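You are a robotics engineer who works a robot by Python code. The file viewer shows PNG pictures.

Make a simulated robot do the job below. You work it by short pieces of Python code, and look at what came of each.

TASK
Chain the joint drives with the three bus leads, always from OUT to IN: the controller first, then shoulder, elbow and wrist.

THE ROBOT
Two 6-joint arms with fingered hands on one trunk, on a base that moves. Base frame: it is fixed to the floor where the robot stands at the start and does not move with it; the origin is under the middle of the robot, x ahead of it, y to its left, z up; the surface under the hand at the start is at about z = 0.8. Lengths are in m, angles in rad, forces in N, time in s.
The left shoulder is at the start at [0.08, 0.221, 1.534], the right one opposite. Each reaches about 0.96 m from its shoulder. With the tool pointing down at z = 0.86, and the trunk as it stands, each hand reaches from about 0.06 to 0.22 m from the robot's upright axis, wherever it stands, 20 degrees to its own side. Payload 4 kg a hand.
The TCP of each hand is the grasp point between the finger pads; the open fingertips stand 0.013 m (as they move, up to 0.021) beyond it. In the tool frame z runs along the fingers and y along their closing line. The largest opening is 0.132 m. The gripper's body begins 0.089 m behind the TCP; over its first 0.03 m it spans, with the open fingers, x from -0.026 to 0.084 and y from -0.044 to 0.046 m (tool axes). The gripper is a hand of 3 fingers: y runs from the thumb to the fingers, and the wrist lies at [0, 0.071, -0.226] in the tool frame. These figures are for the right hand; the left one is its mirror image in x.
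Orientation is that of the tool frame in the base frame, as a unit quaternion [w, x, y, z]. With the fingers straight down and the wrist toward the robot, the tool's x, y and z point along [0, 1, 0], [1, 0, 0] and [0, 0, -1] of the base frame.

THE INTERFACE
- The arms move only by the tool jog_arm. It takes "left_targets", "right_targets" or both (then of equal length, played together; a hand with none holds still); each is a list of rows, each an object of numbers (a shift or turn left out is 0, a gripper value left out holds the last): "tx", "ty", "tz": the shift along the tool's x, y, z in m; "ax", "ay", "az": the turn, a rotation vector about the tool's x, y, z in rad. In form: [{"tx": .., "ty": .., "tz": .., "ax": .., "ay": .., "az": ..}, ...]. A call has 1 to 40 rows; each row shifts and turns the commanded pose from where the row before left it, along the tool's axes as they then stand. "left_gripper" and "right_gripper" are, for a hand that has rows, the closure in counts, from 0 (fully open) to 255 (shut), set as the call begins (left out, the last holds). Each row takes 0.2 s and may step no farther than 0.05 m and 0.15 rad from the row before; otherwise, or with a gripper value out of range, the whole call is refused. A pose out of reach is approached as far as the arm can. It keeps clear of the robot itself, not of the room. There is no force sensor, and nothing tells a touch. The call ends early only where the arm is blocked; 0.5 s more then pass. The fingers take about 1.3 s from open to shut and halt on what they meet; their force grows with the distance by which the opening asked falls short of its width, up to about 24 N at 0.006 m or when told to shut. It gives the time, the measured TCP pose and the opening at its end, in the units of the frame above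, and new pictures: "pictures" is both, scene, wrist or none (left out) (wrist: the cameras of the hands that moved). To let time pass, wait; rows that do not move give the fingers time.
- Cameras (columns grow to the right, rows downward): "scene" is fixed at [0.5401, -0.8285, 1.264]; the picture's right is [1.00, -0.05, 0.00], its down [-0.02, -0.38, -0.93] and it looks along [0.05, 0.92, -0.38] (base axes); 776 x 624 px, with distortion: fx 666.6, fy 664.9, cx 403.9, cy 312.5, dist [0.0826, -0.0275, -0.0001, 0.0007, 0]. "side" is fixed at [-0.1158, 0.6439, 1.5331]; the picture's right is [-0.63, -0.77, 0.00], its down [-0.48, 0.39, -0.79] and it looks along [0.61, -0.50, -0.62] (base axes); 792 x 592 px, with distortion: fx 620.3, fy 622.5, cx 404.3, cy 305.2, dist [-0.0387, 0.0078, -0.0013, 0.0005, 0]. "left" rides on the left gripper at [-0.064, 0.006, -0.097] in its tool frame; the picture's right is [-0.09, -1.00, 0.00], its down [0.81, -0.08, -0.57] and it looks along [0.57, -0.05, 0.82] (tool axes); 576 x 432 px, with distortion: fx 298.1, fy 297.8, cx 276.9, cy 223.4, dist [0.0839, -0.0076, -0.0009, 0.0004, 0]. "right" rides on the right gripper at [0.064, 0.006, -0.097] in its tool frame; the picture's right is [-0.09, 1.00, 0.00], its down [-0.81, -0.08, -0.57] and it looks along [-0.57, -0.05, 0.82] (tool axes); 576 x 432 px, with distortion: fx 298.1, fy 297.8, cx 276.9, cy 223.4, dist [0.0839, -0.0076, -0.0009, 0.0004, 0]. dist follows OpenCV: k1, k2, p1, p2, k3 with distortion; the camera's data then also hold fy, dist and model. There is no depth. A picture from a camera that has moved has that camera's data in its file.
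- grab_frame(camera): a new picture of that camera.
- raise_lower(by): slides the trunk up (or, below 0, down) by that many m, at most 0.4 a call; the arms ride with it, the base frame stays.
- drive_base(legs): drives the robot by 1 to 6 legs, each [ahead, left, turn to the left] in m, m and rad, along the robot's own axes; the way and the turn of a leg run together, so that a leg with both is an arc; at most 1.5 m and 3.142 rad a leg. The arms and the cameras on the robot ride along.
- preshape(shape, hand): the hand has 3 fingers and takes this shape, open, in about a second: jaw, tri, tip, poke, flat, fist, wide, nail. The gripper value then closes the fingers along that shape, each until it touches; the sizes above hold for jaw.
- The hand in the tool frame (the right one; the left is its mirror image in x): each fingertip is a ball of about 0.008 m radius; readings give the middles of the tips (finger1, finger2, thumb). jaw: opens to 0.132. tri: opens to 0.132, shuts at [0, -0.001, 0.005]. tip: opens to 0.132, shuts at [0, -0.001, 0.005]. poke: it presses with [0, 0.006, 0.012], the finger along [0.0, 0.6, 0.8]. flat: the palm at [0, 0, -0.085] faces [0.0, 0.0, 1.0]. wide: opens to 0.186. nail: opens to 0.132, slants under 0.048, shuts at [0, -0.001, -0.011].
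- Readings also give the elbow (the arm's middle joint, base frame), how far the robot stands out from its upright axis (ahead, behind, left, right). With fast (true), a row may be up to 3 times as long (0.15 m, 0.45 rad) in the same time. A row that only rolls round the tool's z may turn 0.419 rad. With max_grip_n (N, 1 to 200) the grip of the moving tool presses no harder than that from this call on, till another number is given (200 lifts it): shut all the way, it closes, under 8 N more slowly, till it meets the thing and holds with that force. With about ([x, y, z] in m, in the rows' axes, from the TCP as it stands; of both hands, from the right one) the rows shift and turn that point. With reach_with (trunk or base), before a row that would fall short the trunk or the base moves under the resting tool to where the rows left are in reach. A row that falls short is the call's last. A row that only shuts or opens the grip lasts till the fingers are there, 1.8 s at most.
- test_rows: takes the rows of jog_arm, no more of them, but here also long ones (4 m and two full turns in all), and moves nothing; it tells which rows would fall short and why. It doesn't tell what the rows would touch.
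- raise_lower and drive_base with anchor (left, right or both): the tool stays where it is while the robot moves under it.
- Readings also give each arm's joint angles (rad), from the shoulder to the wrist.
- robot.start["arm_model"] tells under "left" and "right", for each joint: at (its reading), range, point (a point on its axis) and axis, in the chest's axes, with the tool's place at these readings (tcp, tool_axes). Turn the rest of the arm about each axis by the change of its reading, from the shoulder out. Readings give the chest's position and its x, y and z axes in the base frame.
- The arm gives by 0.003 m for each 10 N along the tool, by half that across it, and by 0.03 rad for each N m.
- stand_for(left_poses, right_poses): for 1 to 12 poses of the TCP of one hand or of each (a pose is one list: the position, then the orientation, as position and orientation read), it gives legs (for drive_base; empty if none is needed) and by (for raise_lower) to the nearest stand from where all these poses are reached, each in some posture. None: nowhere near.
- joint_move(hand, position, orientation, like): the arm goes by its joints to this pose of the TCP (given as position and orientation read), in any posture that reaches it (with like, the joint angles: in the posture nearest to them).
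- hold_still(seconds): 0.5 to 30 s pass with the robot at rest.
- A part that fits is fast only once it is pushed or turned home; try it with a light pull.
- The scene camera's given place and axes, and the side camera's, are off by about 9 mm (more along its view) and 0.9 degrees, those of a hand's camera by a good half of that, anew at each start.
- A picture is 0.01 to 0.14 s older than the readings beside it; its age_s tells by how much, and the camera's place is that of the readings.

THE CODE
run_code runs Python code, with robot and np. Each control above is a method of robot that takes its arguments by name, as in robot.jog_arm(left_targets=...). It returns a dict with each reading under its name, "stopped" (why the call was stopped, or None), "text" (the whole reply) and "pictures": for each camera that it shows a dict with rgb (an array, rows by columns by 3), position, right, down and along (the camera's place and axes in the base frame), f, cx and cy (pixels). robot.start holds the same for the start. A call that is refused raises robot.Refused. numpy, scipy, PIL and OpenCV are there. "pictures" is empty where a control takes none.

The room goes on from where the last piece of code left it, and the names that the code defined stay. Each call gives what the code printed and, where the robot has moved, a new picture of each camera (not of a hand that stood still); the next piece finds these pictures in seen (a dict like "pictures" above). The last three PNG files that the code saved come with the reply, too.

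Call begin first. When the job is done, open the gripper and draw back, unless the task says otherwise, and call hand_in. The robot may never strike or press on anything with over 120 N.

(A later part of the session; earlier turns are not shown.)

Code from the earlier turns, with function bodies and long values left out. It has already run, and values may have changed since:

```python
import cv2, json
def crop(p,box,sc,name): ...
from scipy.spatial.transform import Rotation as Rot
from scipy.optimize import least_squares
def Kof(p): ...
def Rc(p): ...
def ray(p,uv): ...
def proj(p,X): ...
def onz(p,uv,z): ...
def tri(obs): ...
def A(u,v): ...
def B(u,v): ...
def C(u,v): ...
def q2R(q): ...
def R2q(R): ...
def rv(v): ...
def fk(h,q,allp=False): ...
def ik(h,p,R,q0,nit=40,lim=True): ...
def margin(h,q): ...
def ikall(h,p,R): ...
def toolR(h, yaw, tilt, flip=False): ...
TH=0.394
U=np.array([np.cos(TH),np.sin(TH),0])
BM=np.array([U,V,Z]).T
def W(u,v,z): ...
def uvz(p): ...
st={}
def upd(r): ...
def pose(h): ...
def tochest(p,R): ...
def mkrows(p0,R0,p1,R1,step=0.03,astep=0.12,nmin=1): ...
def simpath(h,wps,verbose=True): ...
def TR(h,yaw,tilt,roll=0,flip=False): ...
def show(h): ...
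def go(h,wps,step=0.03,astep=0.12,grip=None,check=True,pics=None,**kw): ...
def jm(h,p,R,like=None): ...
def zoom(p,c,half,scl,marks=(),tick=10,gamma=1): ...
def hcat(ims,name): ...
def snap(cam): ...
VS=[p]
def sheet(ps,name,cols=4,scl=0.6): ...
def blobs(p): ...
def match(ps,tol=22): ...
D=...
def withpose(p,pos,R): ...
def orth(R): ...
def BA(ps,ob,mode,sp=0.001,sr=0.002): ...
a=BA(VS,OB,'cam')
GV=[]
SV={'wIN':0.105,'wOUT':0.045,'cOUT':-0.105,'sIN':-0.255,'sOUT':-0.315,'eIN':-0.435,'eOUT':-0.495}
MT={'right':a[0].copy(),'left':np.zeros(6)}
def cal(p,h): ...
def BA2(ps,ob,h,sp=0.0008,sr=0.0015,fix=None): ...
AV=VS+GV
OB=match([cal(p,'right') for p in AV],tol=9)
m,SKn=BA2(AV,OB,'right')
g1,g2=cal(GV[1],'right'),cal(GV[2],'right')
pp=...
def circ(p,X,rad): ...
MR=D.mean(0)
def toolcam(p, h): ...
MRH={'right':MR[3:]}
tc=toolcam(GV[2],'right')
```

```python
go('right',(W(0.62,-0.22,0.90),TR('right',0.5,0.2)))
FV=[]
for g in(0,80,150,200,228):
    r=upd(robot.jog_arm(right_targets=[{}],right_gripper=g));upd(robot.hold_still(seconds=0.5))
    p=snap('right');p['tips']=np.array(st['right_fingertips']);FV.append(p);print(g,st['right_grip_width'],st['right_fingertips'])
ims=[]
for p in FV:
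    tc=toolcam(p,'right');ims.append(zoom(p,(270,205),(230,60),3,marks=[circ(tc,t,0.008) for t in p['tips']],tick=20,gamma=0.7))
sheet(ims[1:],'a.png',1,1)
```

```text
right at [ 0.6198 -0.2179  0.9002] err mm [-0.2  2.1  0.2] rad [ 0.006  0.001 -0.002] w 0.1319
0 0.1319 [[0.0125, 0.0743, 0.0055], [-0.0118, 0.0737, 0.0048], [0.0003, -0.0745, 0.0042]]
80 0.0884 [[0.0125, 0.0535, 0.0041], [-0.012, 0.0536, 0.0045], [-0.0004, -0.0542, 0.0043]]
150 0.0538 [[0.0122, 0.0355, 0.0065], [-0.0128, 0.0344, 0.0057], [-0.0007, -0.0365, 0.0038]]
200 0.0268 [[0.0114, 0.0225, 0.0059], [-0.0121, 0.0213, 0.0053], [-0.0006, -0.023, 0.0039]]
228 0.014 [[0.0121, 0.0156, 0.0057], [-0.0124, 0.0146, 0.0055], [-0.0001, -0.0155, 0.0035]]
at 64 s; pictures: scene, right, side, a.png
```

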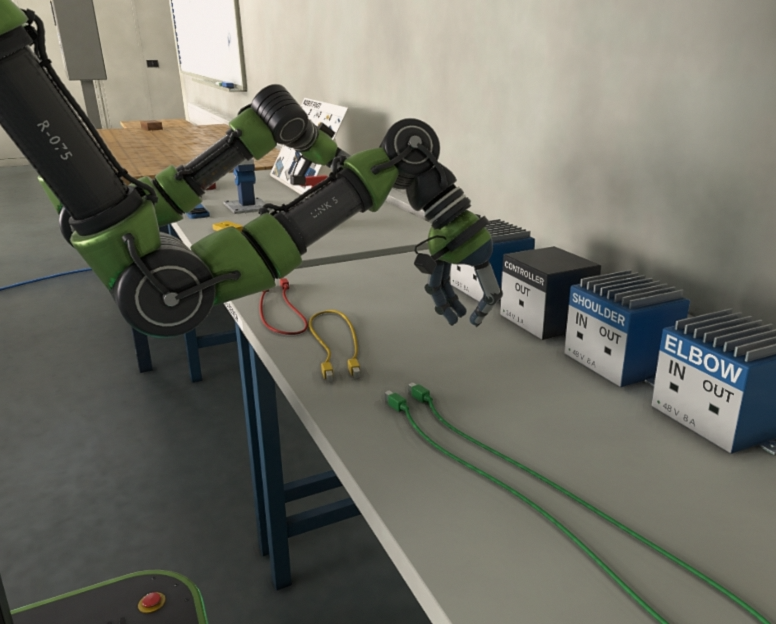

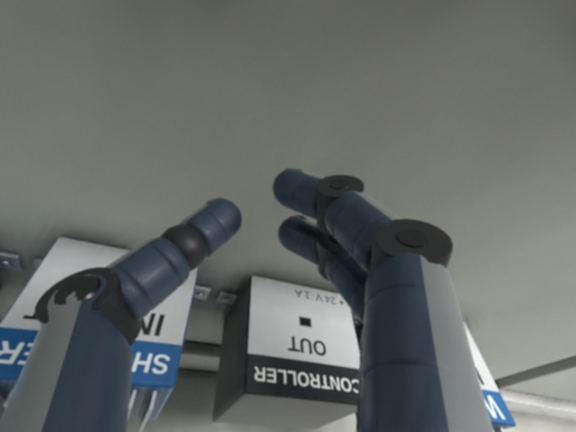

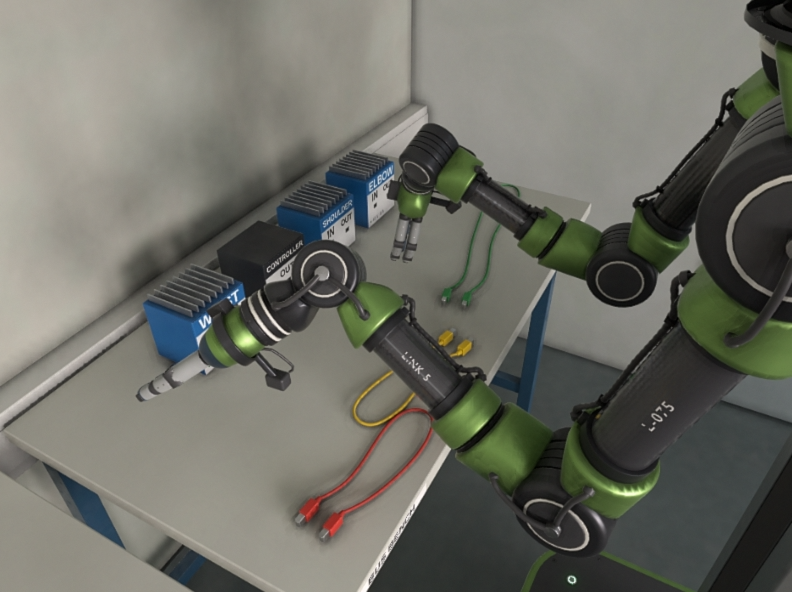

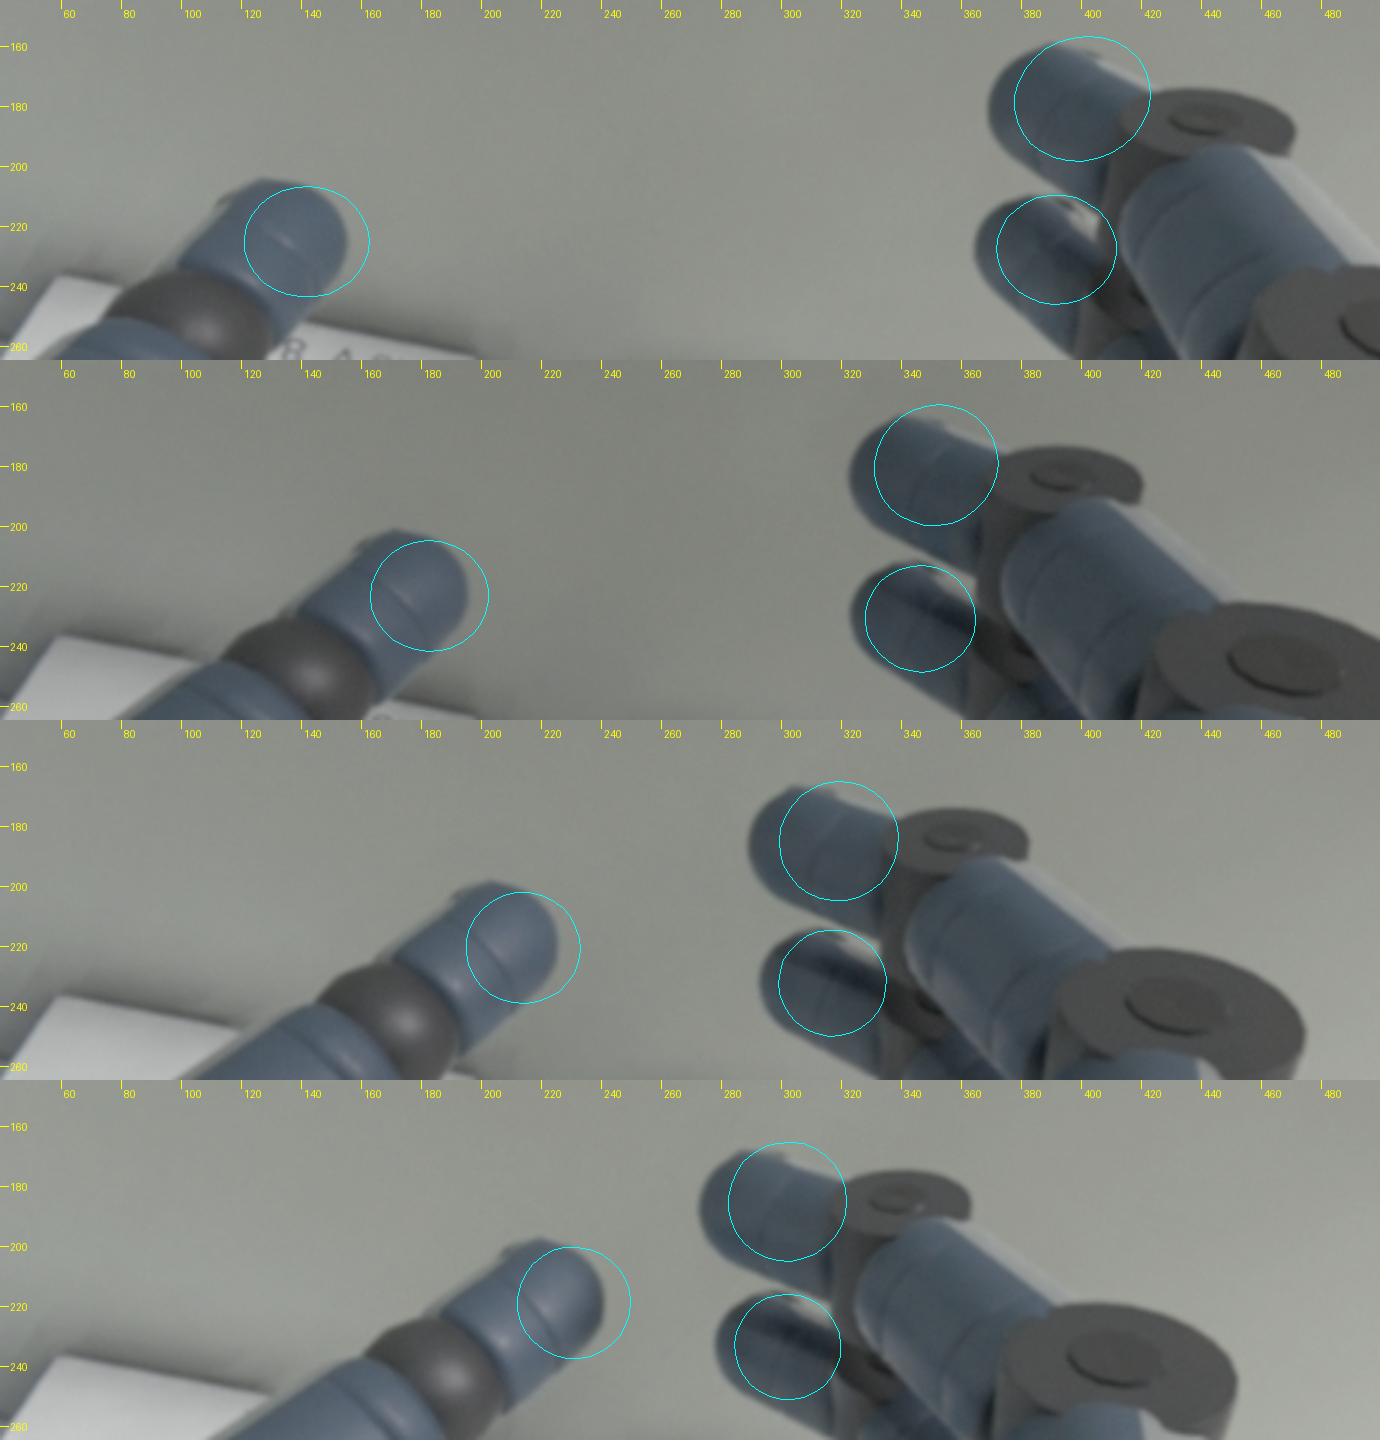

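```python
TIPO={'right':[]}
for p in FV:
    tc=toolcam(p,'right')
    for t in p['tips']: TIPO['right'].append((t,proj(tc,t)[0]+np.array([-7.6,-0.5])))
def BA2(ps,ob,h,sp=0.0008,sr=0.0015,tipsig=2.0,gprior=None):
    n=len(ps)
    def unpack(x):
        g=x[6:11];d=np.array([-np.sin(g[3]),np.cos(g[3]),0])
        return {k:W(0.803+g[0],-0.2+g[1],0.845+g[2])+BM@d*(v+0.2)*(1+g[4]) for k,v in SV.items()}
    def res(x):
        X=unpack(x);d=x[11:].reshape(-1,6);cs=[]
        for i,p in enumerate(ps):
            R=orth(Rc(p));cs.append(withpose(p,p['position']+R@x[:3]+d[i,:3],rv(d[i,3:])@R@rv(x[3:6])))
        return np.array([(proj(cs[i],X[k])[0]-b) for i,k,b in ob])
    def tres(x):
        if not TIPO.get(h): return np.zeros(0)
        pos=np.array([0.064 if h=='right' else -0.064,0.006,-0.097]);R=rv(MRH[h])
        c=withpose(ps[0],pos+R@x[:3],R@rv(x[3:6]))
        return (proj(c,np.array([t for t,_ in TIPO[h]]))-np.array([b for _,b in TIPO[h]])).ravel()
    def f(x):
        d=x[11:].reshape(-1,6)
        return np.r_[res(x).ravel()/0.3,x[:3]/0.004,x[3:6]/0.008,(d[:,:3]/sp).ravel(),(d[:,3:]/sr).ravel(),x[10]/0.003,tres(x)/tipsig]
    so=least_squares(f,np.zeros(11+6*n),x_scale=0.001,loss='soft_l1',f_scale=2);x=so.x
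    cov=np.sqrt(np.diag(np.linalg.inv(so.jac.T@so.jac)));e=res(x);d=x[11:].reshape(-1,6)
    print('cost',so.cost,'mount',x[:6],'+-',cov[:6],'\n g',x[6:11],cov[6:11],'dev',d.std(0),'tip',tres(x).reshape(-1,2).mean(0) if TIPO.get(h) else '')
    print([(ob[i][0],ob[i][1],np.round(e[i],1).tolist()) for i in range(len(ob)) if np.abs(e[i]).max()>0.6])
    return x[:6],unpack(x)
m,SKn=BA2(AV,OB,'right')
MT['right']=m;SK=SKn
for k in SK:print(k,uvz(SK[k]))
g1,g2=cal(GV[1],'right'),cal(GV[2],'right')
for k,(a1,a2) in pp.items():
    X,e=tri([(g1,a1),(g2,a2)]);print(k,uvz(X),np.round(e*1000,1))
c0=cal(VS[0],'right')
def onplane(p,uv,X0,n):
    o,d=ray(p,uv);return o+d*((X0-o)@n)/(d@n)
for uv in[(193.5,177.5),(381.5,160),(228.5,229),(250,227.5),(250.5,242),(228.5,244)]:print(uvz(onplane(c0,uv,SK['sOUT'],U)-SK['sOUT']))
```

```text
cost 43.688947369691675 mount [ 0.0069 -0.0018 -0.0082 -0.0001  0.0027 -0.0006] +- [0.0004 0.0004 0.0005 0.0023 0.0025 0.0012] 
 g [-0.0031  0.0056  0.0003  0.0099  0.0002] [0.0007 0.0004 0.0005 0.0024 0.0019] dev [0.0011 0.0004 0.0008 0.0006 0.0003 0.0005] tip [ 0.3049 -0.0037]
[(4, 'sIN', [-0.7, -0.1]), (5, 'sIN', [-0.7, -0.1])]
wIN [0.7968 0.1107 0.8453]
wOUT [0.7974 0.0507 0.8453]
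cOUT [ 0.7989 -0.0994  0.8453]
sIN [ 0.8004 -0.2494  0.8453]
sOUT [ 0.801  -0.3094  0.8453]
eIN [ 0.8022 -0.4294  0.8453]
eOUT [ 0.8028 -0.4894  0.8453]
top back L [ 0.5414 -0.2596  0.8184] [0. 0.]
top front L [ 0.5364 -0.2363  0.8193] [0.1 0.1]
top front R [ 0.5252 -0.2375  0.8176] [0.1 0.1]
top back R [ 0.5286 -0.2622  0.8198] [0.4 0.4]
bot front R [ 0.526  -0.2358  0.8017] [0.1 0.1]
bot back R [ 0.5332 -0.2584  0.7973] [0.4 0.4]
nose top L [ 0.5343 -0.2226  0.8146] [0.2 0.2]
nose top R [ 0.5256 -0.2245  0.8146] [0. 0.]
nose bot R [ 0.533  -0.2113  0.7863] [0.3 0.3]
relief end [ 0.5387 -0.2693  0.8091] [0.4 0.4]
[ 0.     -0.0295 -0.0423]
[-0.      0.0933 -0.0432]
[ 0.    -0.006 -0.004]
[ 0.      0.0074 -0.0039]
[0.     0.0075 0.0054]
[-0.     -0.0059  0.0057]
at 64 s; pictures: none, as the robot has not moved
```

```python
# plug frame: x toward nose, y = wide axis, z = thin axis; origin body centre
PL=dict(L=0.026,Wd=0.017,T=0.013,nL=0.014,nW=0.012,nT=0.008)
def boxlines(x0,x1,w,t):
    c=[np.array([x,sy*w/2,sz*t/2]) for x in(x0,x1) for sy,sz in((-1,-1),(1,-1),(1,1),(-1,1))]
    return [np.array([c[a],c[b]]) for a,b in[(0,1),(1,2),(2,3),(3,0),(4,5),(5,6),(6,7),(7,4),(0,4),(1,5),(2,6),(3,7)]]
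def pluglines(cam,c,R):
    ls=boxlines(-PL['L']/2,PL['L']/2,PL['Wd'],PL['T'])+boxlines(PL['L']/2,PL['L']/2+PL['nL'],PL['nW'],PL['nT'])
    return [proj(cam,l@R.T+c) for l in ls]
def plugR(yaw,roll,pitch=0):
    return rv([0,0,TH+yaw])@rv([0,-pitch,0])@rv([roll,0,0])
c=W(0.5330,-0.2488,0.8100);R=plugR(np.pi/2+0.17,np.pi/2)
hcat([zoom(g1,(325,100),(60,45),7,marks=pluglines(g1,c,R),gamma=0.7),zoom(g2,(225,130),(50,45),7,marks=pluglines(g2,c,R),gamma=0.7)],'a.png')
```

```text
at 64 s; pictures: a.png
```

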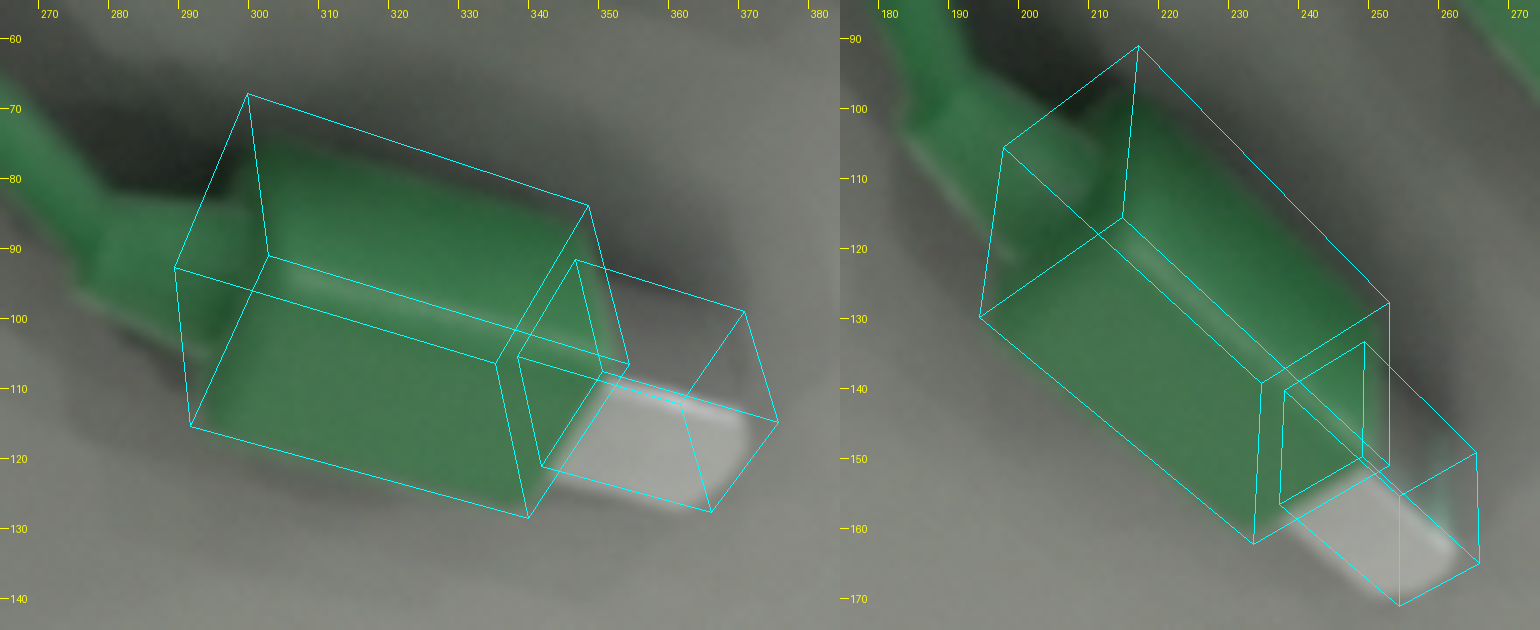

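```python
go('right',(W(0.62,-0.36,0.96),TR('right',0,0.5)),grip=0)
LV=[]
views=[(0.70,0.14,0.90,0,0.6,0),(0.745,0.08,0.86,0,0.6,0),(0.72,0.0,0.87,0.35,0.5,0),(0.72,-0.02,0.93,0,0.3,0),(0.70,0.0,0.89,-0.3,0.6,0),(0.745,-0.10,0.86,0,0.45,0),(0.73,0.03,0.90,0,0.6,0.45),(0.73,0.05,0.90,0,0.6,-0.45),(0.72,0.13,0.87,-0.5,0.55,0),(0.62,0.0,0.90,0,0.5,0),(0.60,0.15,0.88,-0.8,0.4,0)]
for u,v,z,yw,tl,rl in views:
    wp=(W(u,v,z),TR('left',yw,tl,rl))
    if not simpath('left',[wp],False): print('skip',u,v,z);continue
    r=go('left',wp)
    if r['stopped']:break
    upd(robot.hold_still(seconds=0.5))
    LV.append(snap('left'))
DL=np.array([np.r_[p['tcp'][1].T@(p['position']-p['tcp'][0]),Rot.from_matrix(p['tcp'][1].T@Rc(p)).as_rotvec()] for p in LV]);print(DL.mean(0),DL.std(0))
MRH['left']=DL.mean(0)[3:]
OBL=match(LV,tol=22);print(len(OBL))
ml,SKl=BA2(LV,OBL,'left');MT['left']=ml
go('left',(W(0.62,0.2,0.92),TR('left',-0.5,0.2)))
FL=[]
for g in(80,150,200,228):
    r=upd(robot.jog_arm(left_targets=[{}],left_gripper=g));upd(robot.hold_still(seconds=0.5))
    p=snap('left');p['tips']=np.array(st['left_fingertips']);FL.append(p)
ims=[]
for p in FL:
    tc=toolcam(p,'left');ims.append(zoom(p,(280,205),(230,60),3,marks=[circ(tc,t,0.008) for t in p['tips']],tick=20,gamma=0.7))
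sheet(ims,'a.png',1,1)
```

```text
right at [ 0.6197 -0.3631  0.961 ] err mm [-0.3 -3.1  1. ] rad [-0.005  0.004  0.002] w 0.1307
left at [0.7011 0.1389 0.9004] err mm [ 1.1 -1.1  0.4] rad [ 0.003  0.003 -0.001] w 0.1318
left at [0.7441 0.0811 0.8582] err mm [-0.9  1.1 -1.8] rad [-0.001 -0.002 -0.004] w 0.1318
left at [ 0.7198 -0.0002  0.8704] err mm [-0.2 -0.2  0.4] rad [ 0.001 -0.006  0.006] w 0.1318
left at [ 0.7195 -0.0192  0.931 ] err mm [-0.5  0.8  1. ] rad [-0.001  0.007 -0.003] w 0.1318
left at [ 0.7022 -0.001   0.8889] err mm [ 2.2 -1.  -1.1] rad [-0.003 -0.001 -0.003] w 0.1318
skip 0.745 -0.1 0.86
left at [0.7284 0.0291 0.8999] err mm [-1.6 -0.9 -0.1] rad [ 0.006 -0.003  0.004] w 0.1318
left at [0.7315 0.0515 0.9003] err mm [1.5 1.5 0.3] rad [-0.005  0.004  0.002] w 0.1318
left at [0.7185 0.131  0.8713] err mm [-1.5  1.   1.3] rad [-0.006 -0.001 -0.001] w 0.1318
left at [ 0.6186 -0.0016  0.8998] err mm [-1.4 -1.6 -0.2] rad [ 0.003 -0.001  0.001] w 0.1318
left at [0.6001 0.1525 0.8797] err mm [ 0.1  2.5 -0.3] rad [ 0.006 -0.003 -0.003] w 0.1318
[-0.0634  0.0062 -0.0953 -0.4625  0.5075 -1.606 ] [0.0011 0.0008 0.0005 0.0013 0.0014 0.0022]
23
cost 7.375630388936043 mount [-0.0011 -0.0041 -0.0033 -0.0028 -0.0059  0.0114] +- [0.0015 0.0013 0.0012 0.0028 0.004  0.0021] 
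 g [-0.0035  0.0049 -0.0018  0.0173 -0.0008] [0.0017 0.0013 0.0013 0.0043 0.0025] dev [0.0003 0.0004 0.0005 0.0002 0.0004 0.0002] tip 
[]
left at [0.6208 0.1993 0.9192] err mm [ 0.8 -0.7 -0.8] rad [-0.004  0.006  0.003] w 0.1318
at 97 s; pictures: scene, right, left, side, a.png
```

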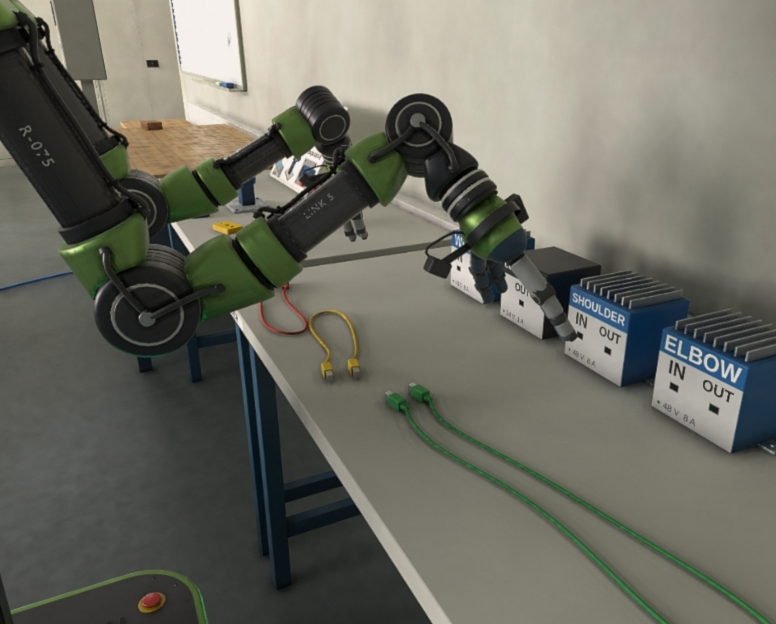

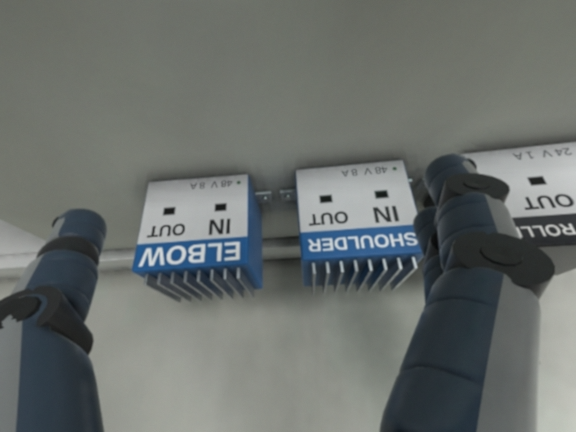

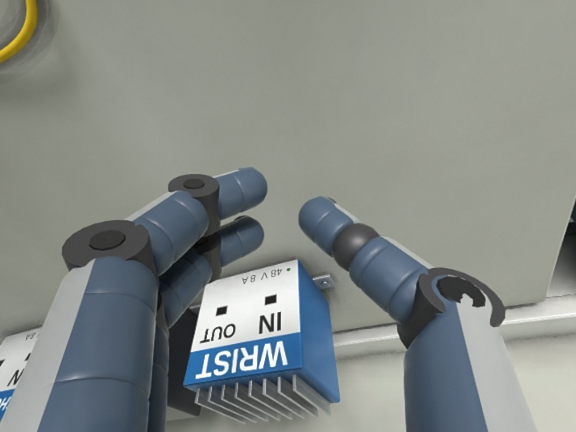

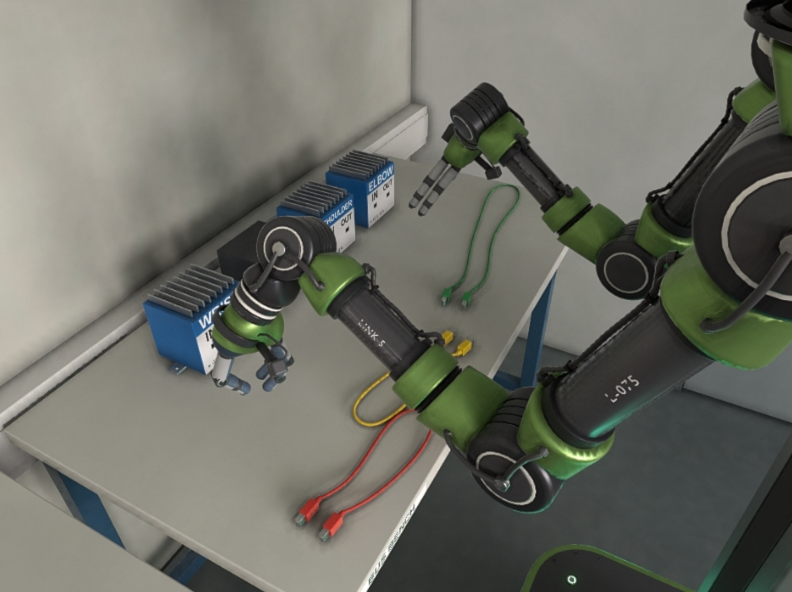

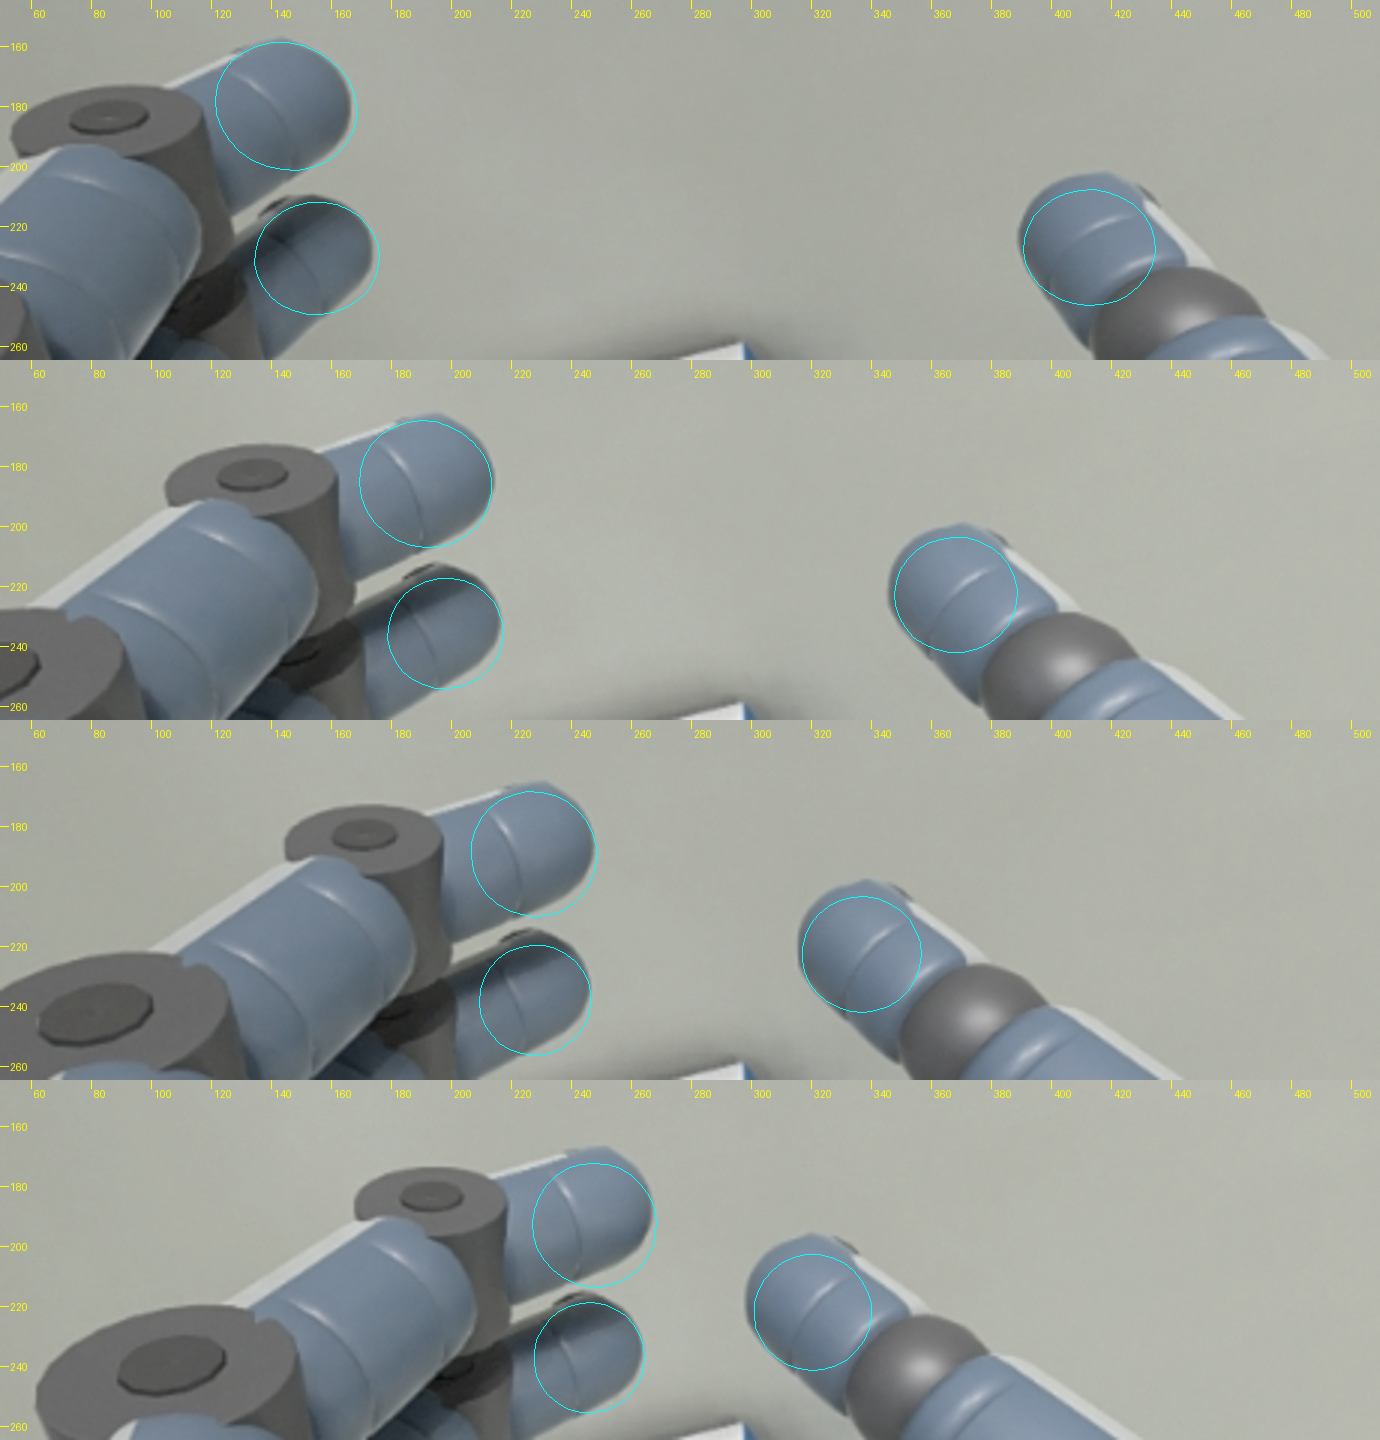

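```python
TIPO['left']=[]
for p in FL:
    tc=toolcam(p,'left')
    for t in p['tips']: TIPO['left'].append((t,proj(tc,t)[0]+np.array([-1.2,-3.0])))
ml,SKl=BA2(LV,OBL,'left');MT['left']=ml
for k in SK:print(k,uvz(SK[k]),uvz(SKl[k]))
def look(h):
    upd(robot.hold_still(seconds=0.5));p=snap(h);c=cal(p,h);c['tips']=np.array(st[h+'_fingertips']);c['h']=h;return c
RV=[]
for u,v,z,yw,tl in [(0.52,0.25,0.88,-0.6,0.3),(0.50,0.28,0.87,0.1,0.3)]:
    wp=(W(u,v,z),TR('left',yw,tl))
    if not simpath('left',[wp],True): print('skip',u,v,z);continue
    r=go('left',wp,grip=0);RV.append(look('left'))
hcat([zoom(p,(288,108),(288,108),1,tick=50) for p in RV],'a.png');print(st['left_elbow'])
```

```text
cost 7.98834428607279 mount [-0.0006 -0.0029 -0.0034 -0.0026 -0.0059  0.0109] +- [0.0005 0.0004 0.0007 0.0028 0.0034 0.0019] 
 g [-0.003   0.0055 -0.0007  0.0183 -0.0012] [0.0013 0.0008 0.0005 0.004  0.0024] dev [0.0004 0.0004 0.0005 0.0002 0.0004 0.0003] tip [0.0504 0.1159]
[]
wIN [0.7968 0.1107 0.8453] [0.7944 0.1101 0.8443]
wOUT [0.7974 0.0507 0.8453] [0.7955 0.0502 0.8443]
cOUT [ 0.7989 -0.0994  0.8453] [ 0.7983 -0.0996  0.8443]
sIN [ 0.8004 -0.2494  0.8453] [ 0.801  -0.2494  0.8443]
sOUT [ 0.801  -0.3094  0.8453] [ 0.8021 -0.3093  0.8443]
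eIN [ 0.8022 -0.4294  0.8453] [ 0.8043 -0.4292  0.8443]
eOUT [ 0.8028 -0.4894  0.8453] [ 0.8054 -0.4891  0.8443]
  q [ 0.03 -0.04  2.06 -0.4  -1.39 -2.15] margin 0.44 err 0.0000
left at [0.5206 0.2489 0.8802] err mm [ 0.6 -1.1  0.2] rad [-0.001 -0.    -0.005] w 0.1311
  q [-0.05 -0.01  2.   -0.75 -1.75 -1.55] margin 0.25 err 0.0000
left at [0.4987 0.2802 0.8679] err mm [-1.3  0.2 -2.1] rad [-0.002 -0.004  0.001] w 0.1316
[0.0185, 0.2468, 0.981]
at 101 s; pictures: scene, left, side, a.png
```

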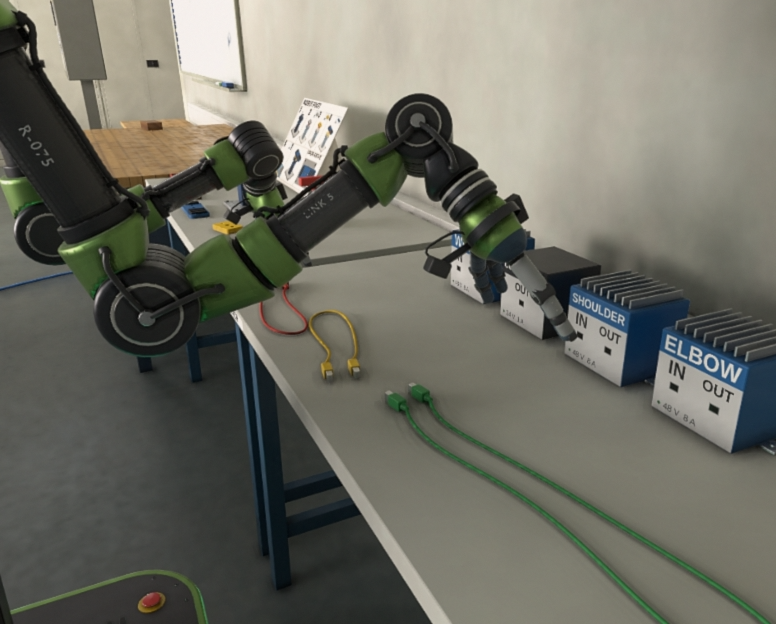

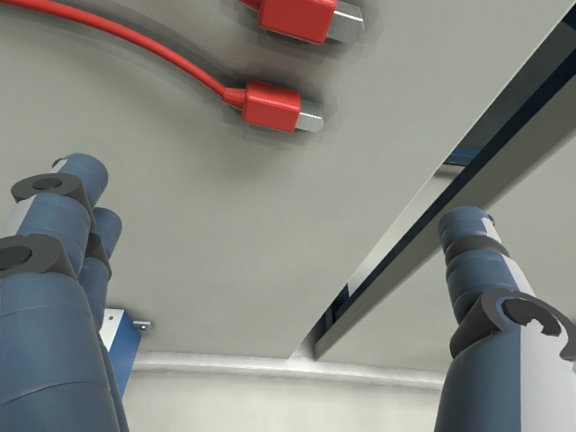

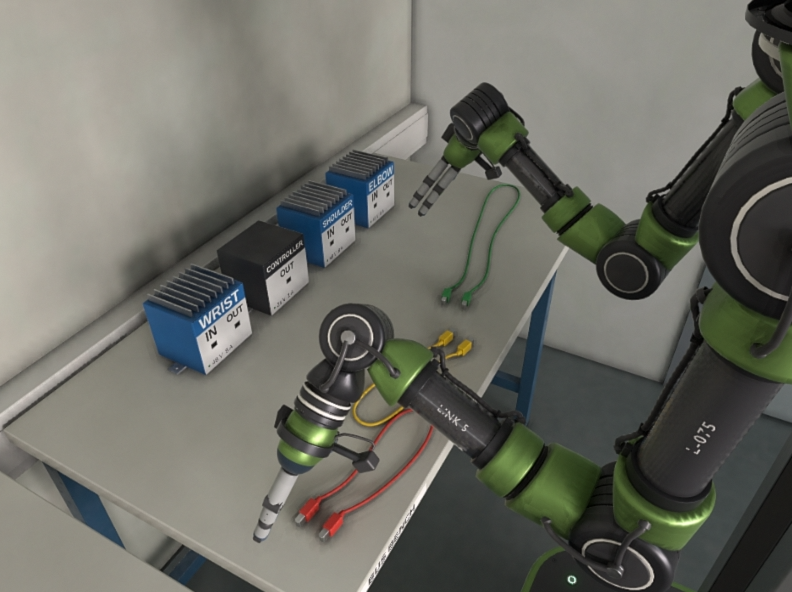

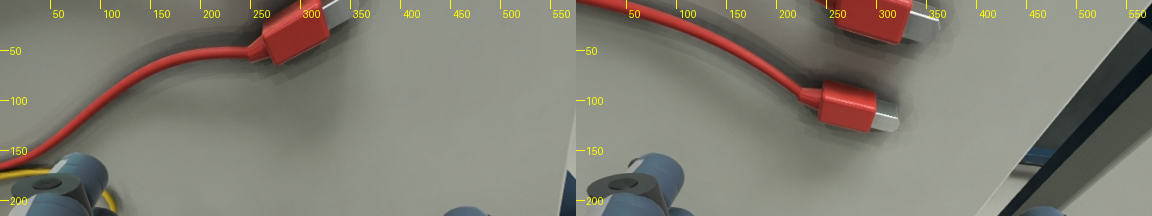

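```python
for k in SK: SK[k]=(SK[k]*0.6+SKl[k]*0.4) if k[0]!='w' else (SK[k]*0.3+SKl[k]*0.7)
for u,v,z,yw,tl in [(0.465,0.27,0.84,0.0,0.45)]:
    wp=(W(u,v,z),TR('left',yw,tl))
    r=go('left',wp,grip=0);RV.append(look('left'))
zoom(RV[-1],(288,130),(130,100),5,gamma=0.8).save('a.png')
zoom(RV[1],(290,70),(90,70),7,gamma=0.8).save('b.png')
```

```text
left at [0.4668 0.271  0.8433] err mm [1.8 1.  3.3] rad [-0.003 -0.002 -0.004] w 0.1316
at 102 s; pictures: scene, left, side, a.png, b.png
```

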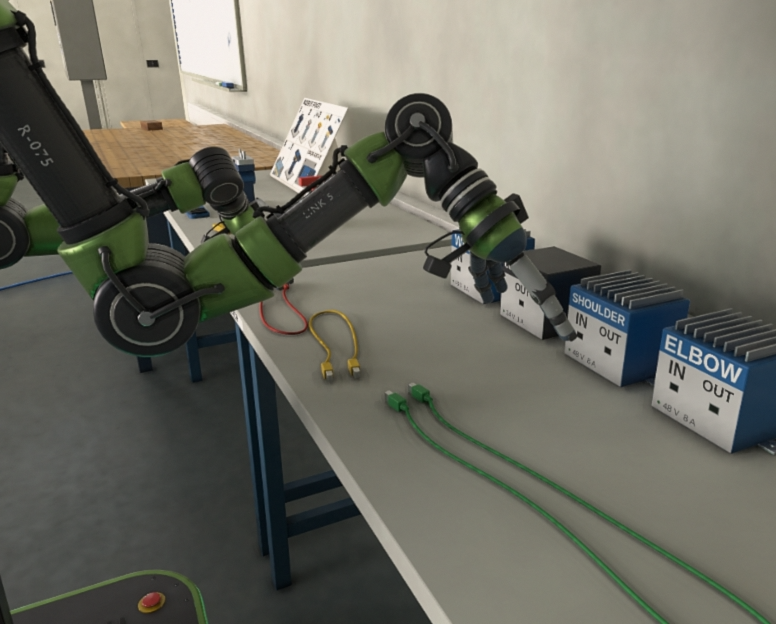

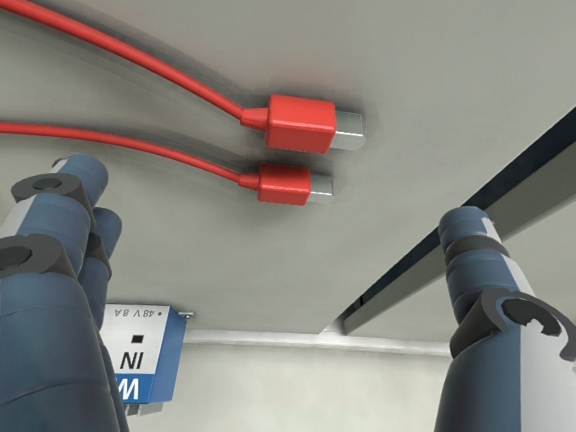

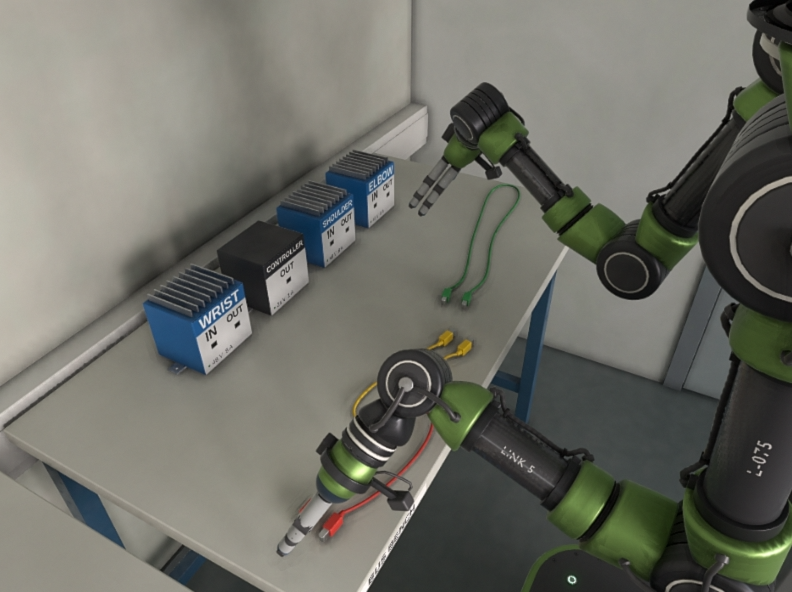

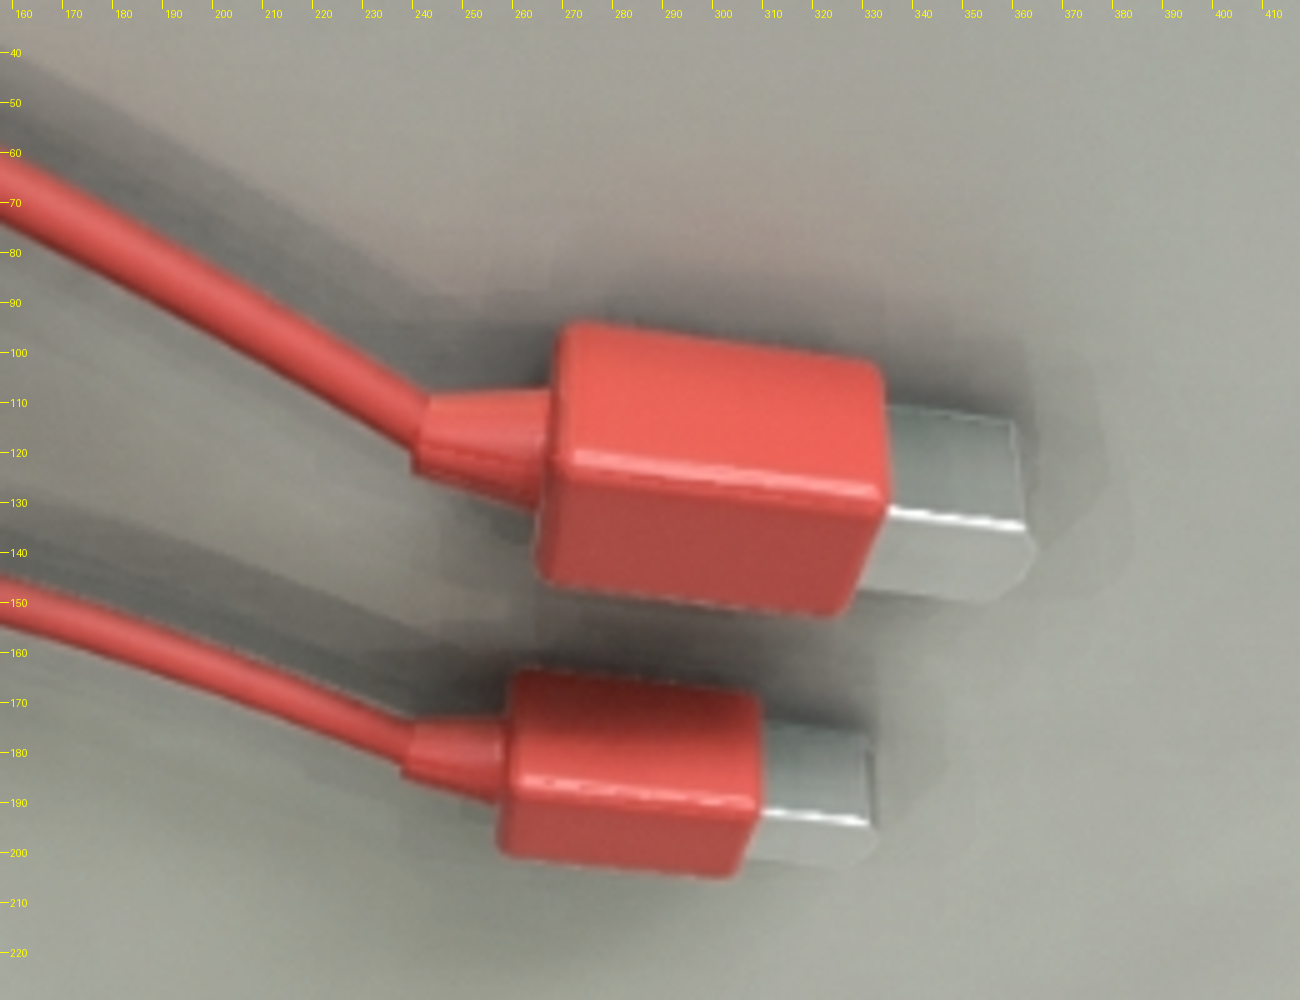

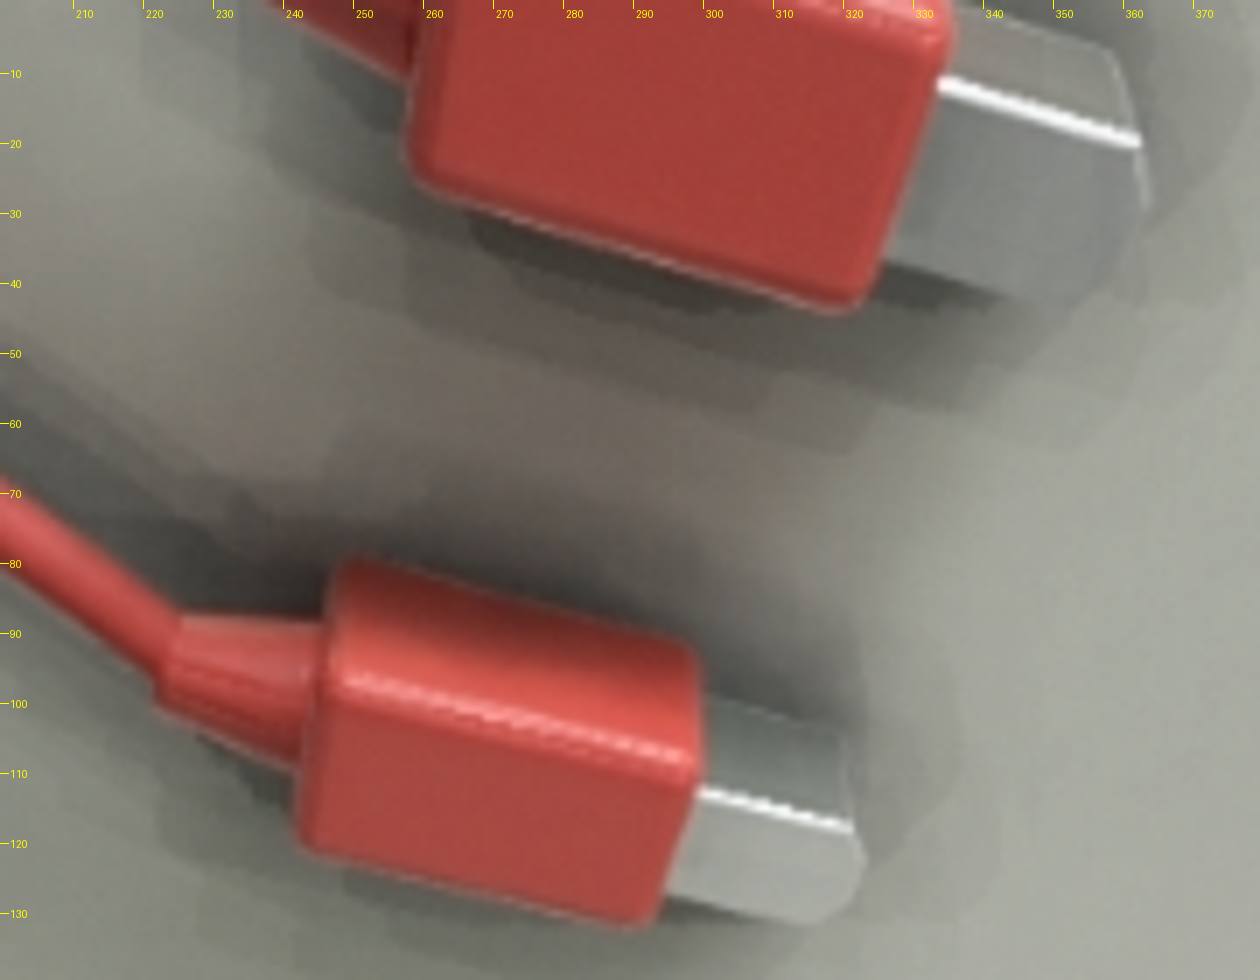

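```python
from scipy.ndimage import map_coordinates
from scipy.spatial import ConvexHull
PL=dict(L=0.024,Wd=0.016,T=0.013,nL=0.012,nW=0.0117,nT=0.008,rL=0.010,r0=0.0042,r1=0.0027)
def chroma(rgb,col):
    a=cv2.GaussianBlur(rgb.astype(np.float32),(0,0),0.5);R,G,B=a[...,0],a[...,1],a[...,2]
    c={'r':R-np.maximum(G,B),'y':np.minimum(R,G)-B,'g':G-np.maximum(R,B)}[col]
    return c
_i=np.arange(60)+.5;_ph=np.arccos(1-2*_i/60);_th=np.pi*(1+5**.5)*_i
SPH=np.c_[np.cos(_th)*np.sin(_ph),np.sin(_th)*np.sin(_ph),np.cos(_ph)];SPH=np.vstack([SPH,np.eye(3),-np.eye(3)])
SG=np.array([[a,b,c] for a in(-1,1) for b in(-1,1) for c in(-1,1)])
def modelpts(d):
    r=0.0015;h=np.array([d['L'],d['Wd'],d['T']])/2-r
    body=(SG[:,None,:]*h+SPH[None]*r).reshape(-1,3)
    t=np.linspace(0,2*np.pi,24,endpoint=False)
    rel=np.vstack([np.c_[0*t+x,rr*np.cos(t),rr*np.sin(t)] for x,rr in((-d['L']/2,d['r0']),(-d['L']/2-d['rL'],d['r1']))])
    return body,rel
def silh(cam,c,R,d):
    out=[];ms=modelpts(d);P=[proj(cam,m@R.T+c) for m in ms];H=[ConvexHull(p) for p in P]
    for j in(0,1):
        v=H[j].vertices;eq=H[1-j].equations
        for a,b in zip(v,np.roll(v,-1)):
            e=P[j][b]-P[j][a];L=np.linalg.norm(e)
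            if L<2.5:continue
            if j==1 and a>=24 and b>=24:continue
            n=np.array([e[1],-e[0]])/L;k=max(1,int(L/2))
            for t in(np.arange(k)+.5)/k:
                q=P[j][a]+t*e
                if (eq[:,:2]@q+eq[:,2]).max()<2.0:continue
                out.append((j,a,b,t,q,n))
    return out
def fitplug(cams,col,c,R,free=(0,1,2,3,4,5),dims=(),rad=(8,5,3,3),prior=None,verbose=True,thr=None):
    d=dict(PL);c=np.array(c,float);R=R.copy();chs=[chroma(p['rgb'],col) for p in cams];c0,R0=c.copy(),R.copy()
    thr=thr or {'r':35,'y':30,'g':12}[col]
    for rd in rad:
        ob=[]
        for ci,cam in enumerate(cams):
            ch=chs[ci];o=[];rgb=cam['rgb'].astype(float)
            for j,a,b,t,q,n in silh(cam,c,R,d):
                ss=np.arange(-rd-2,rd+2.01,0.25);xy=q+ss[:,None]*n
                if xy.min()<0 or xy[:,0].max()>ch.shape[1]-1 or xy[:,1].max()>ch.shape[0]-1:continue
                pr=map_coordinates(ch,[xy[:,1],xy[:,0]],order=1)
                gr=pr[:-8]-pr[8:];ok=(pr[8:]<0.45*pr[:-8]+2)&(pr[:-8]>thr)
                if not ok.any():continue
                k=np.argmax(gr*ok);hi=pr[max(0,k-2)];lo=pr[min(len(pr)-1,k+10)];mid=(hi+lo)/2
                seg=pr[k:k+9];w=np.nonzero((seg[:-1]>=mid)&(seg[1:]<mid))[0]
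                if not len(w):continue
                w=w[0];s0=ss[k+w]+0.25*(seg[w]-mid)/(seg[w]-seg[w+1])
                x,y=np.clip(np.round(q+(s0+3)*n).astype(int),0,[ch.shape[1]-1,ch.shape[0]-1]);px=rgb[y,x]
                if px[2]>px[0]*1.18+3:continue   # finger in front
                o.append((j,a,b,t,q+s0*n,n))
            ob.append(o)
        def upk(x):
            dd=np.zeros(6);dd[list(free)]=x[:len(free)];d2=dict(d)
            for i,k in enumerate(dims):d2[k]=d[k]+x[len(free)+i]
            return c+dd[:3],rv(dd[3:])@R,d2
        def f(x):
            c2,R2,d2=upk(x);ms=modelpts(d2);e=[]
            for cam,o in zip(cams,ob):
                if not o:continue
                X=np.array([ms[j][a]*(1-t)+ms[j][b]*t for j,a,b,t,_,_ in o]);q=proj(cam,X@R2.T+c2)
                e.append(((q-np.array([k[4] for k in o]))*np.array([k[5] for k in o])).sum(1))
            pe=np.r_[(c2-c0)/0.02,cv2.Rodrigues(R2@R0.T)[0].ravel()/0.3]
            if prior is not None: pe=np.r_[pe,prior(c2,R2)]
            return np.r_[np.concatenate(e),pe]
        so=least_squares(f,np.zeros(len(free)+len(dims)),loss='soft_l1',f_scale=0.5,x_scale=[0.001 if i<3 else 0.05 for i in free]+[0.001]*len(dims))
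        c,R,d=upk(so.x)
    n=sum(len(o) for o in ob)
    if verbose:print('fit n',[len(o) for o in ob],'med',round(float(np.median(np.abs(so.fun[:n]))),2),pdesc(c,R),{k:round(d[k],4) for k in dims})
    return c,R
def pang(R):
    x=uvz(R[:,0]);yaw=np.arctan2(x[1],x[0]);pitch=np.arcsin(x[2]);R0=plugR(yaw,0,pitch);M=R0.T@R
    return np.array([yaw,np.arctan2(M[2,1],M[1,1]),pitch])
def pdesc(c,R): return 'c %s yaw,roll,pitch %s'%(uvz(c),np.round(pang(R),3))
def pview(cams,c,R,name='a.png',scl=6,half=(65,55),extra=None):
    ims=[]
    for p in cams:
        ims.append(zoom(p,proj(p,c+R[:,0]*0.003)[0],half,scl,marks=pluglines(p,c,R)+(extra(p) if extra else []),gamma=0.75))
    hcat(ims,name)
c=onz(RV[2],(285,185),0.809);R=plugR(np.pi/2,np.pi/2);print(uvz(c))
c,R=fitplug([RV[2]],'r',c,R,free=(0,1,5))
c,R=fitplug(RV[1:],'r',c,R,dims=('L','Wd','T','r0','r1'));r1=(c,R)
pview(RV[1:],c,R)
c=onz(RV[2],(300,124),0.809);R=plugR(np.pi/2,np.pi/2)
c,R=fitplug([RV[2]],'r',c,R,free=(0,1,5))
c,R=fitplug(RV[2:],'r',c,R,free=(0,1,5),dims=('L','Wd','T','r0','r1'));r2=(c,R)
pview(RV[2:],c,R,'b.png',scl=8)
```

```text
[0.4876 0.2735 0.809 ]
fit n [77] med 0.33 c [0.4874 0.2731 0.809 ] yaw,roll,pitch [1.494 1.571 0.   ] {}
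fit n [87, 80] med 0.14 c [0.486  0.2725 0.81  ] yaw,roll,pitch [1.503 1.549 0.003] {'L': np.float64(0.0252), 'Wd': np.float64(0.0152), 'T': np.float64(0.0134), 'r0': np.float64(0.0046), 'r1': np.float64(0.0028)}
fit n [105] med 0.23 c [0.4475 0.2759 0.809 ] yaw,roll,pitch [1.497 1.571 0.   ] {}
fit n [108] med 0.12 c [0.4475 0.2753 0.809 ] yaw,roll,pitch [1.497 1.571 0.   ] {'L': np.float64(0.0254), 'Wd': np.float64(0.0156), 'T': np.float64(0.0134), 'r0': np.float64(0.0046), 'r1': np.float64(0.0028)}
at 102 s; pictures: a.png, b.png
```

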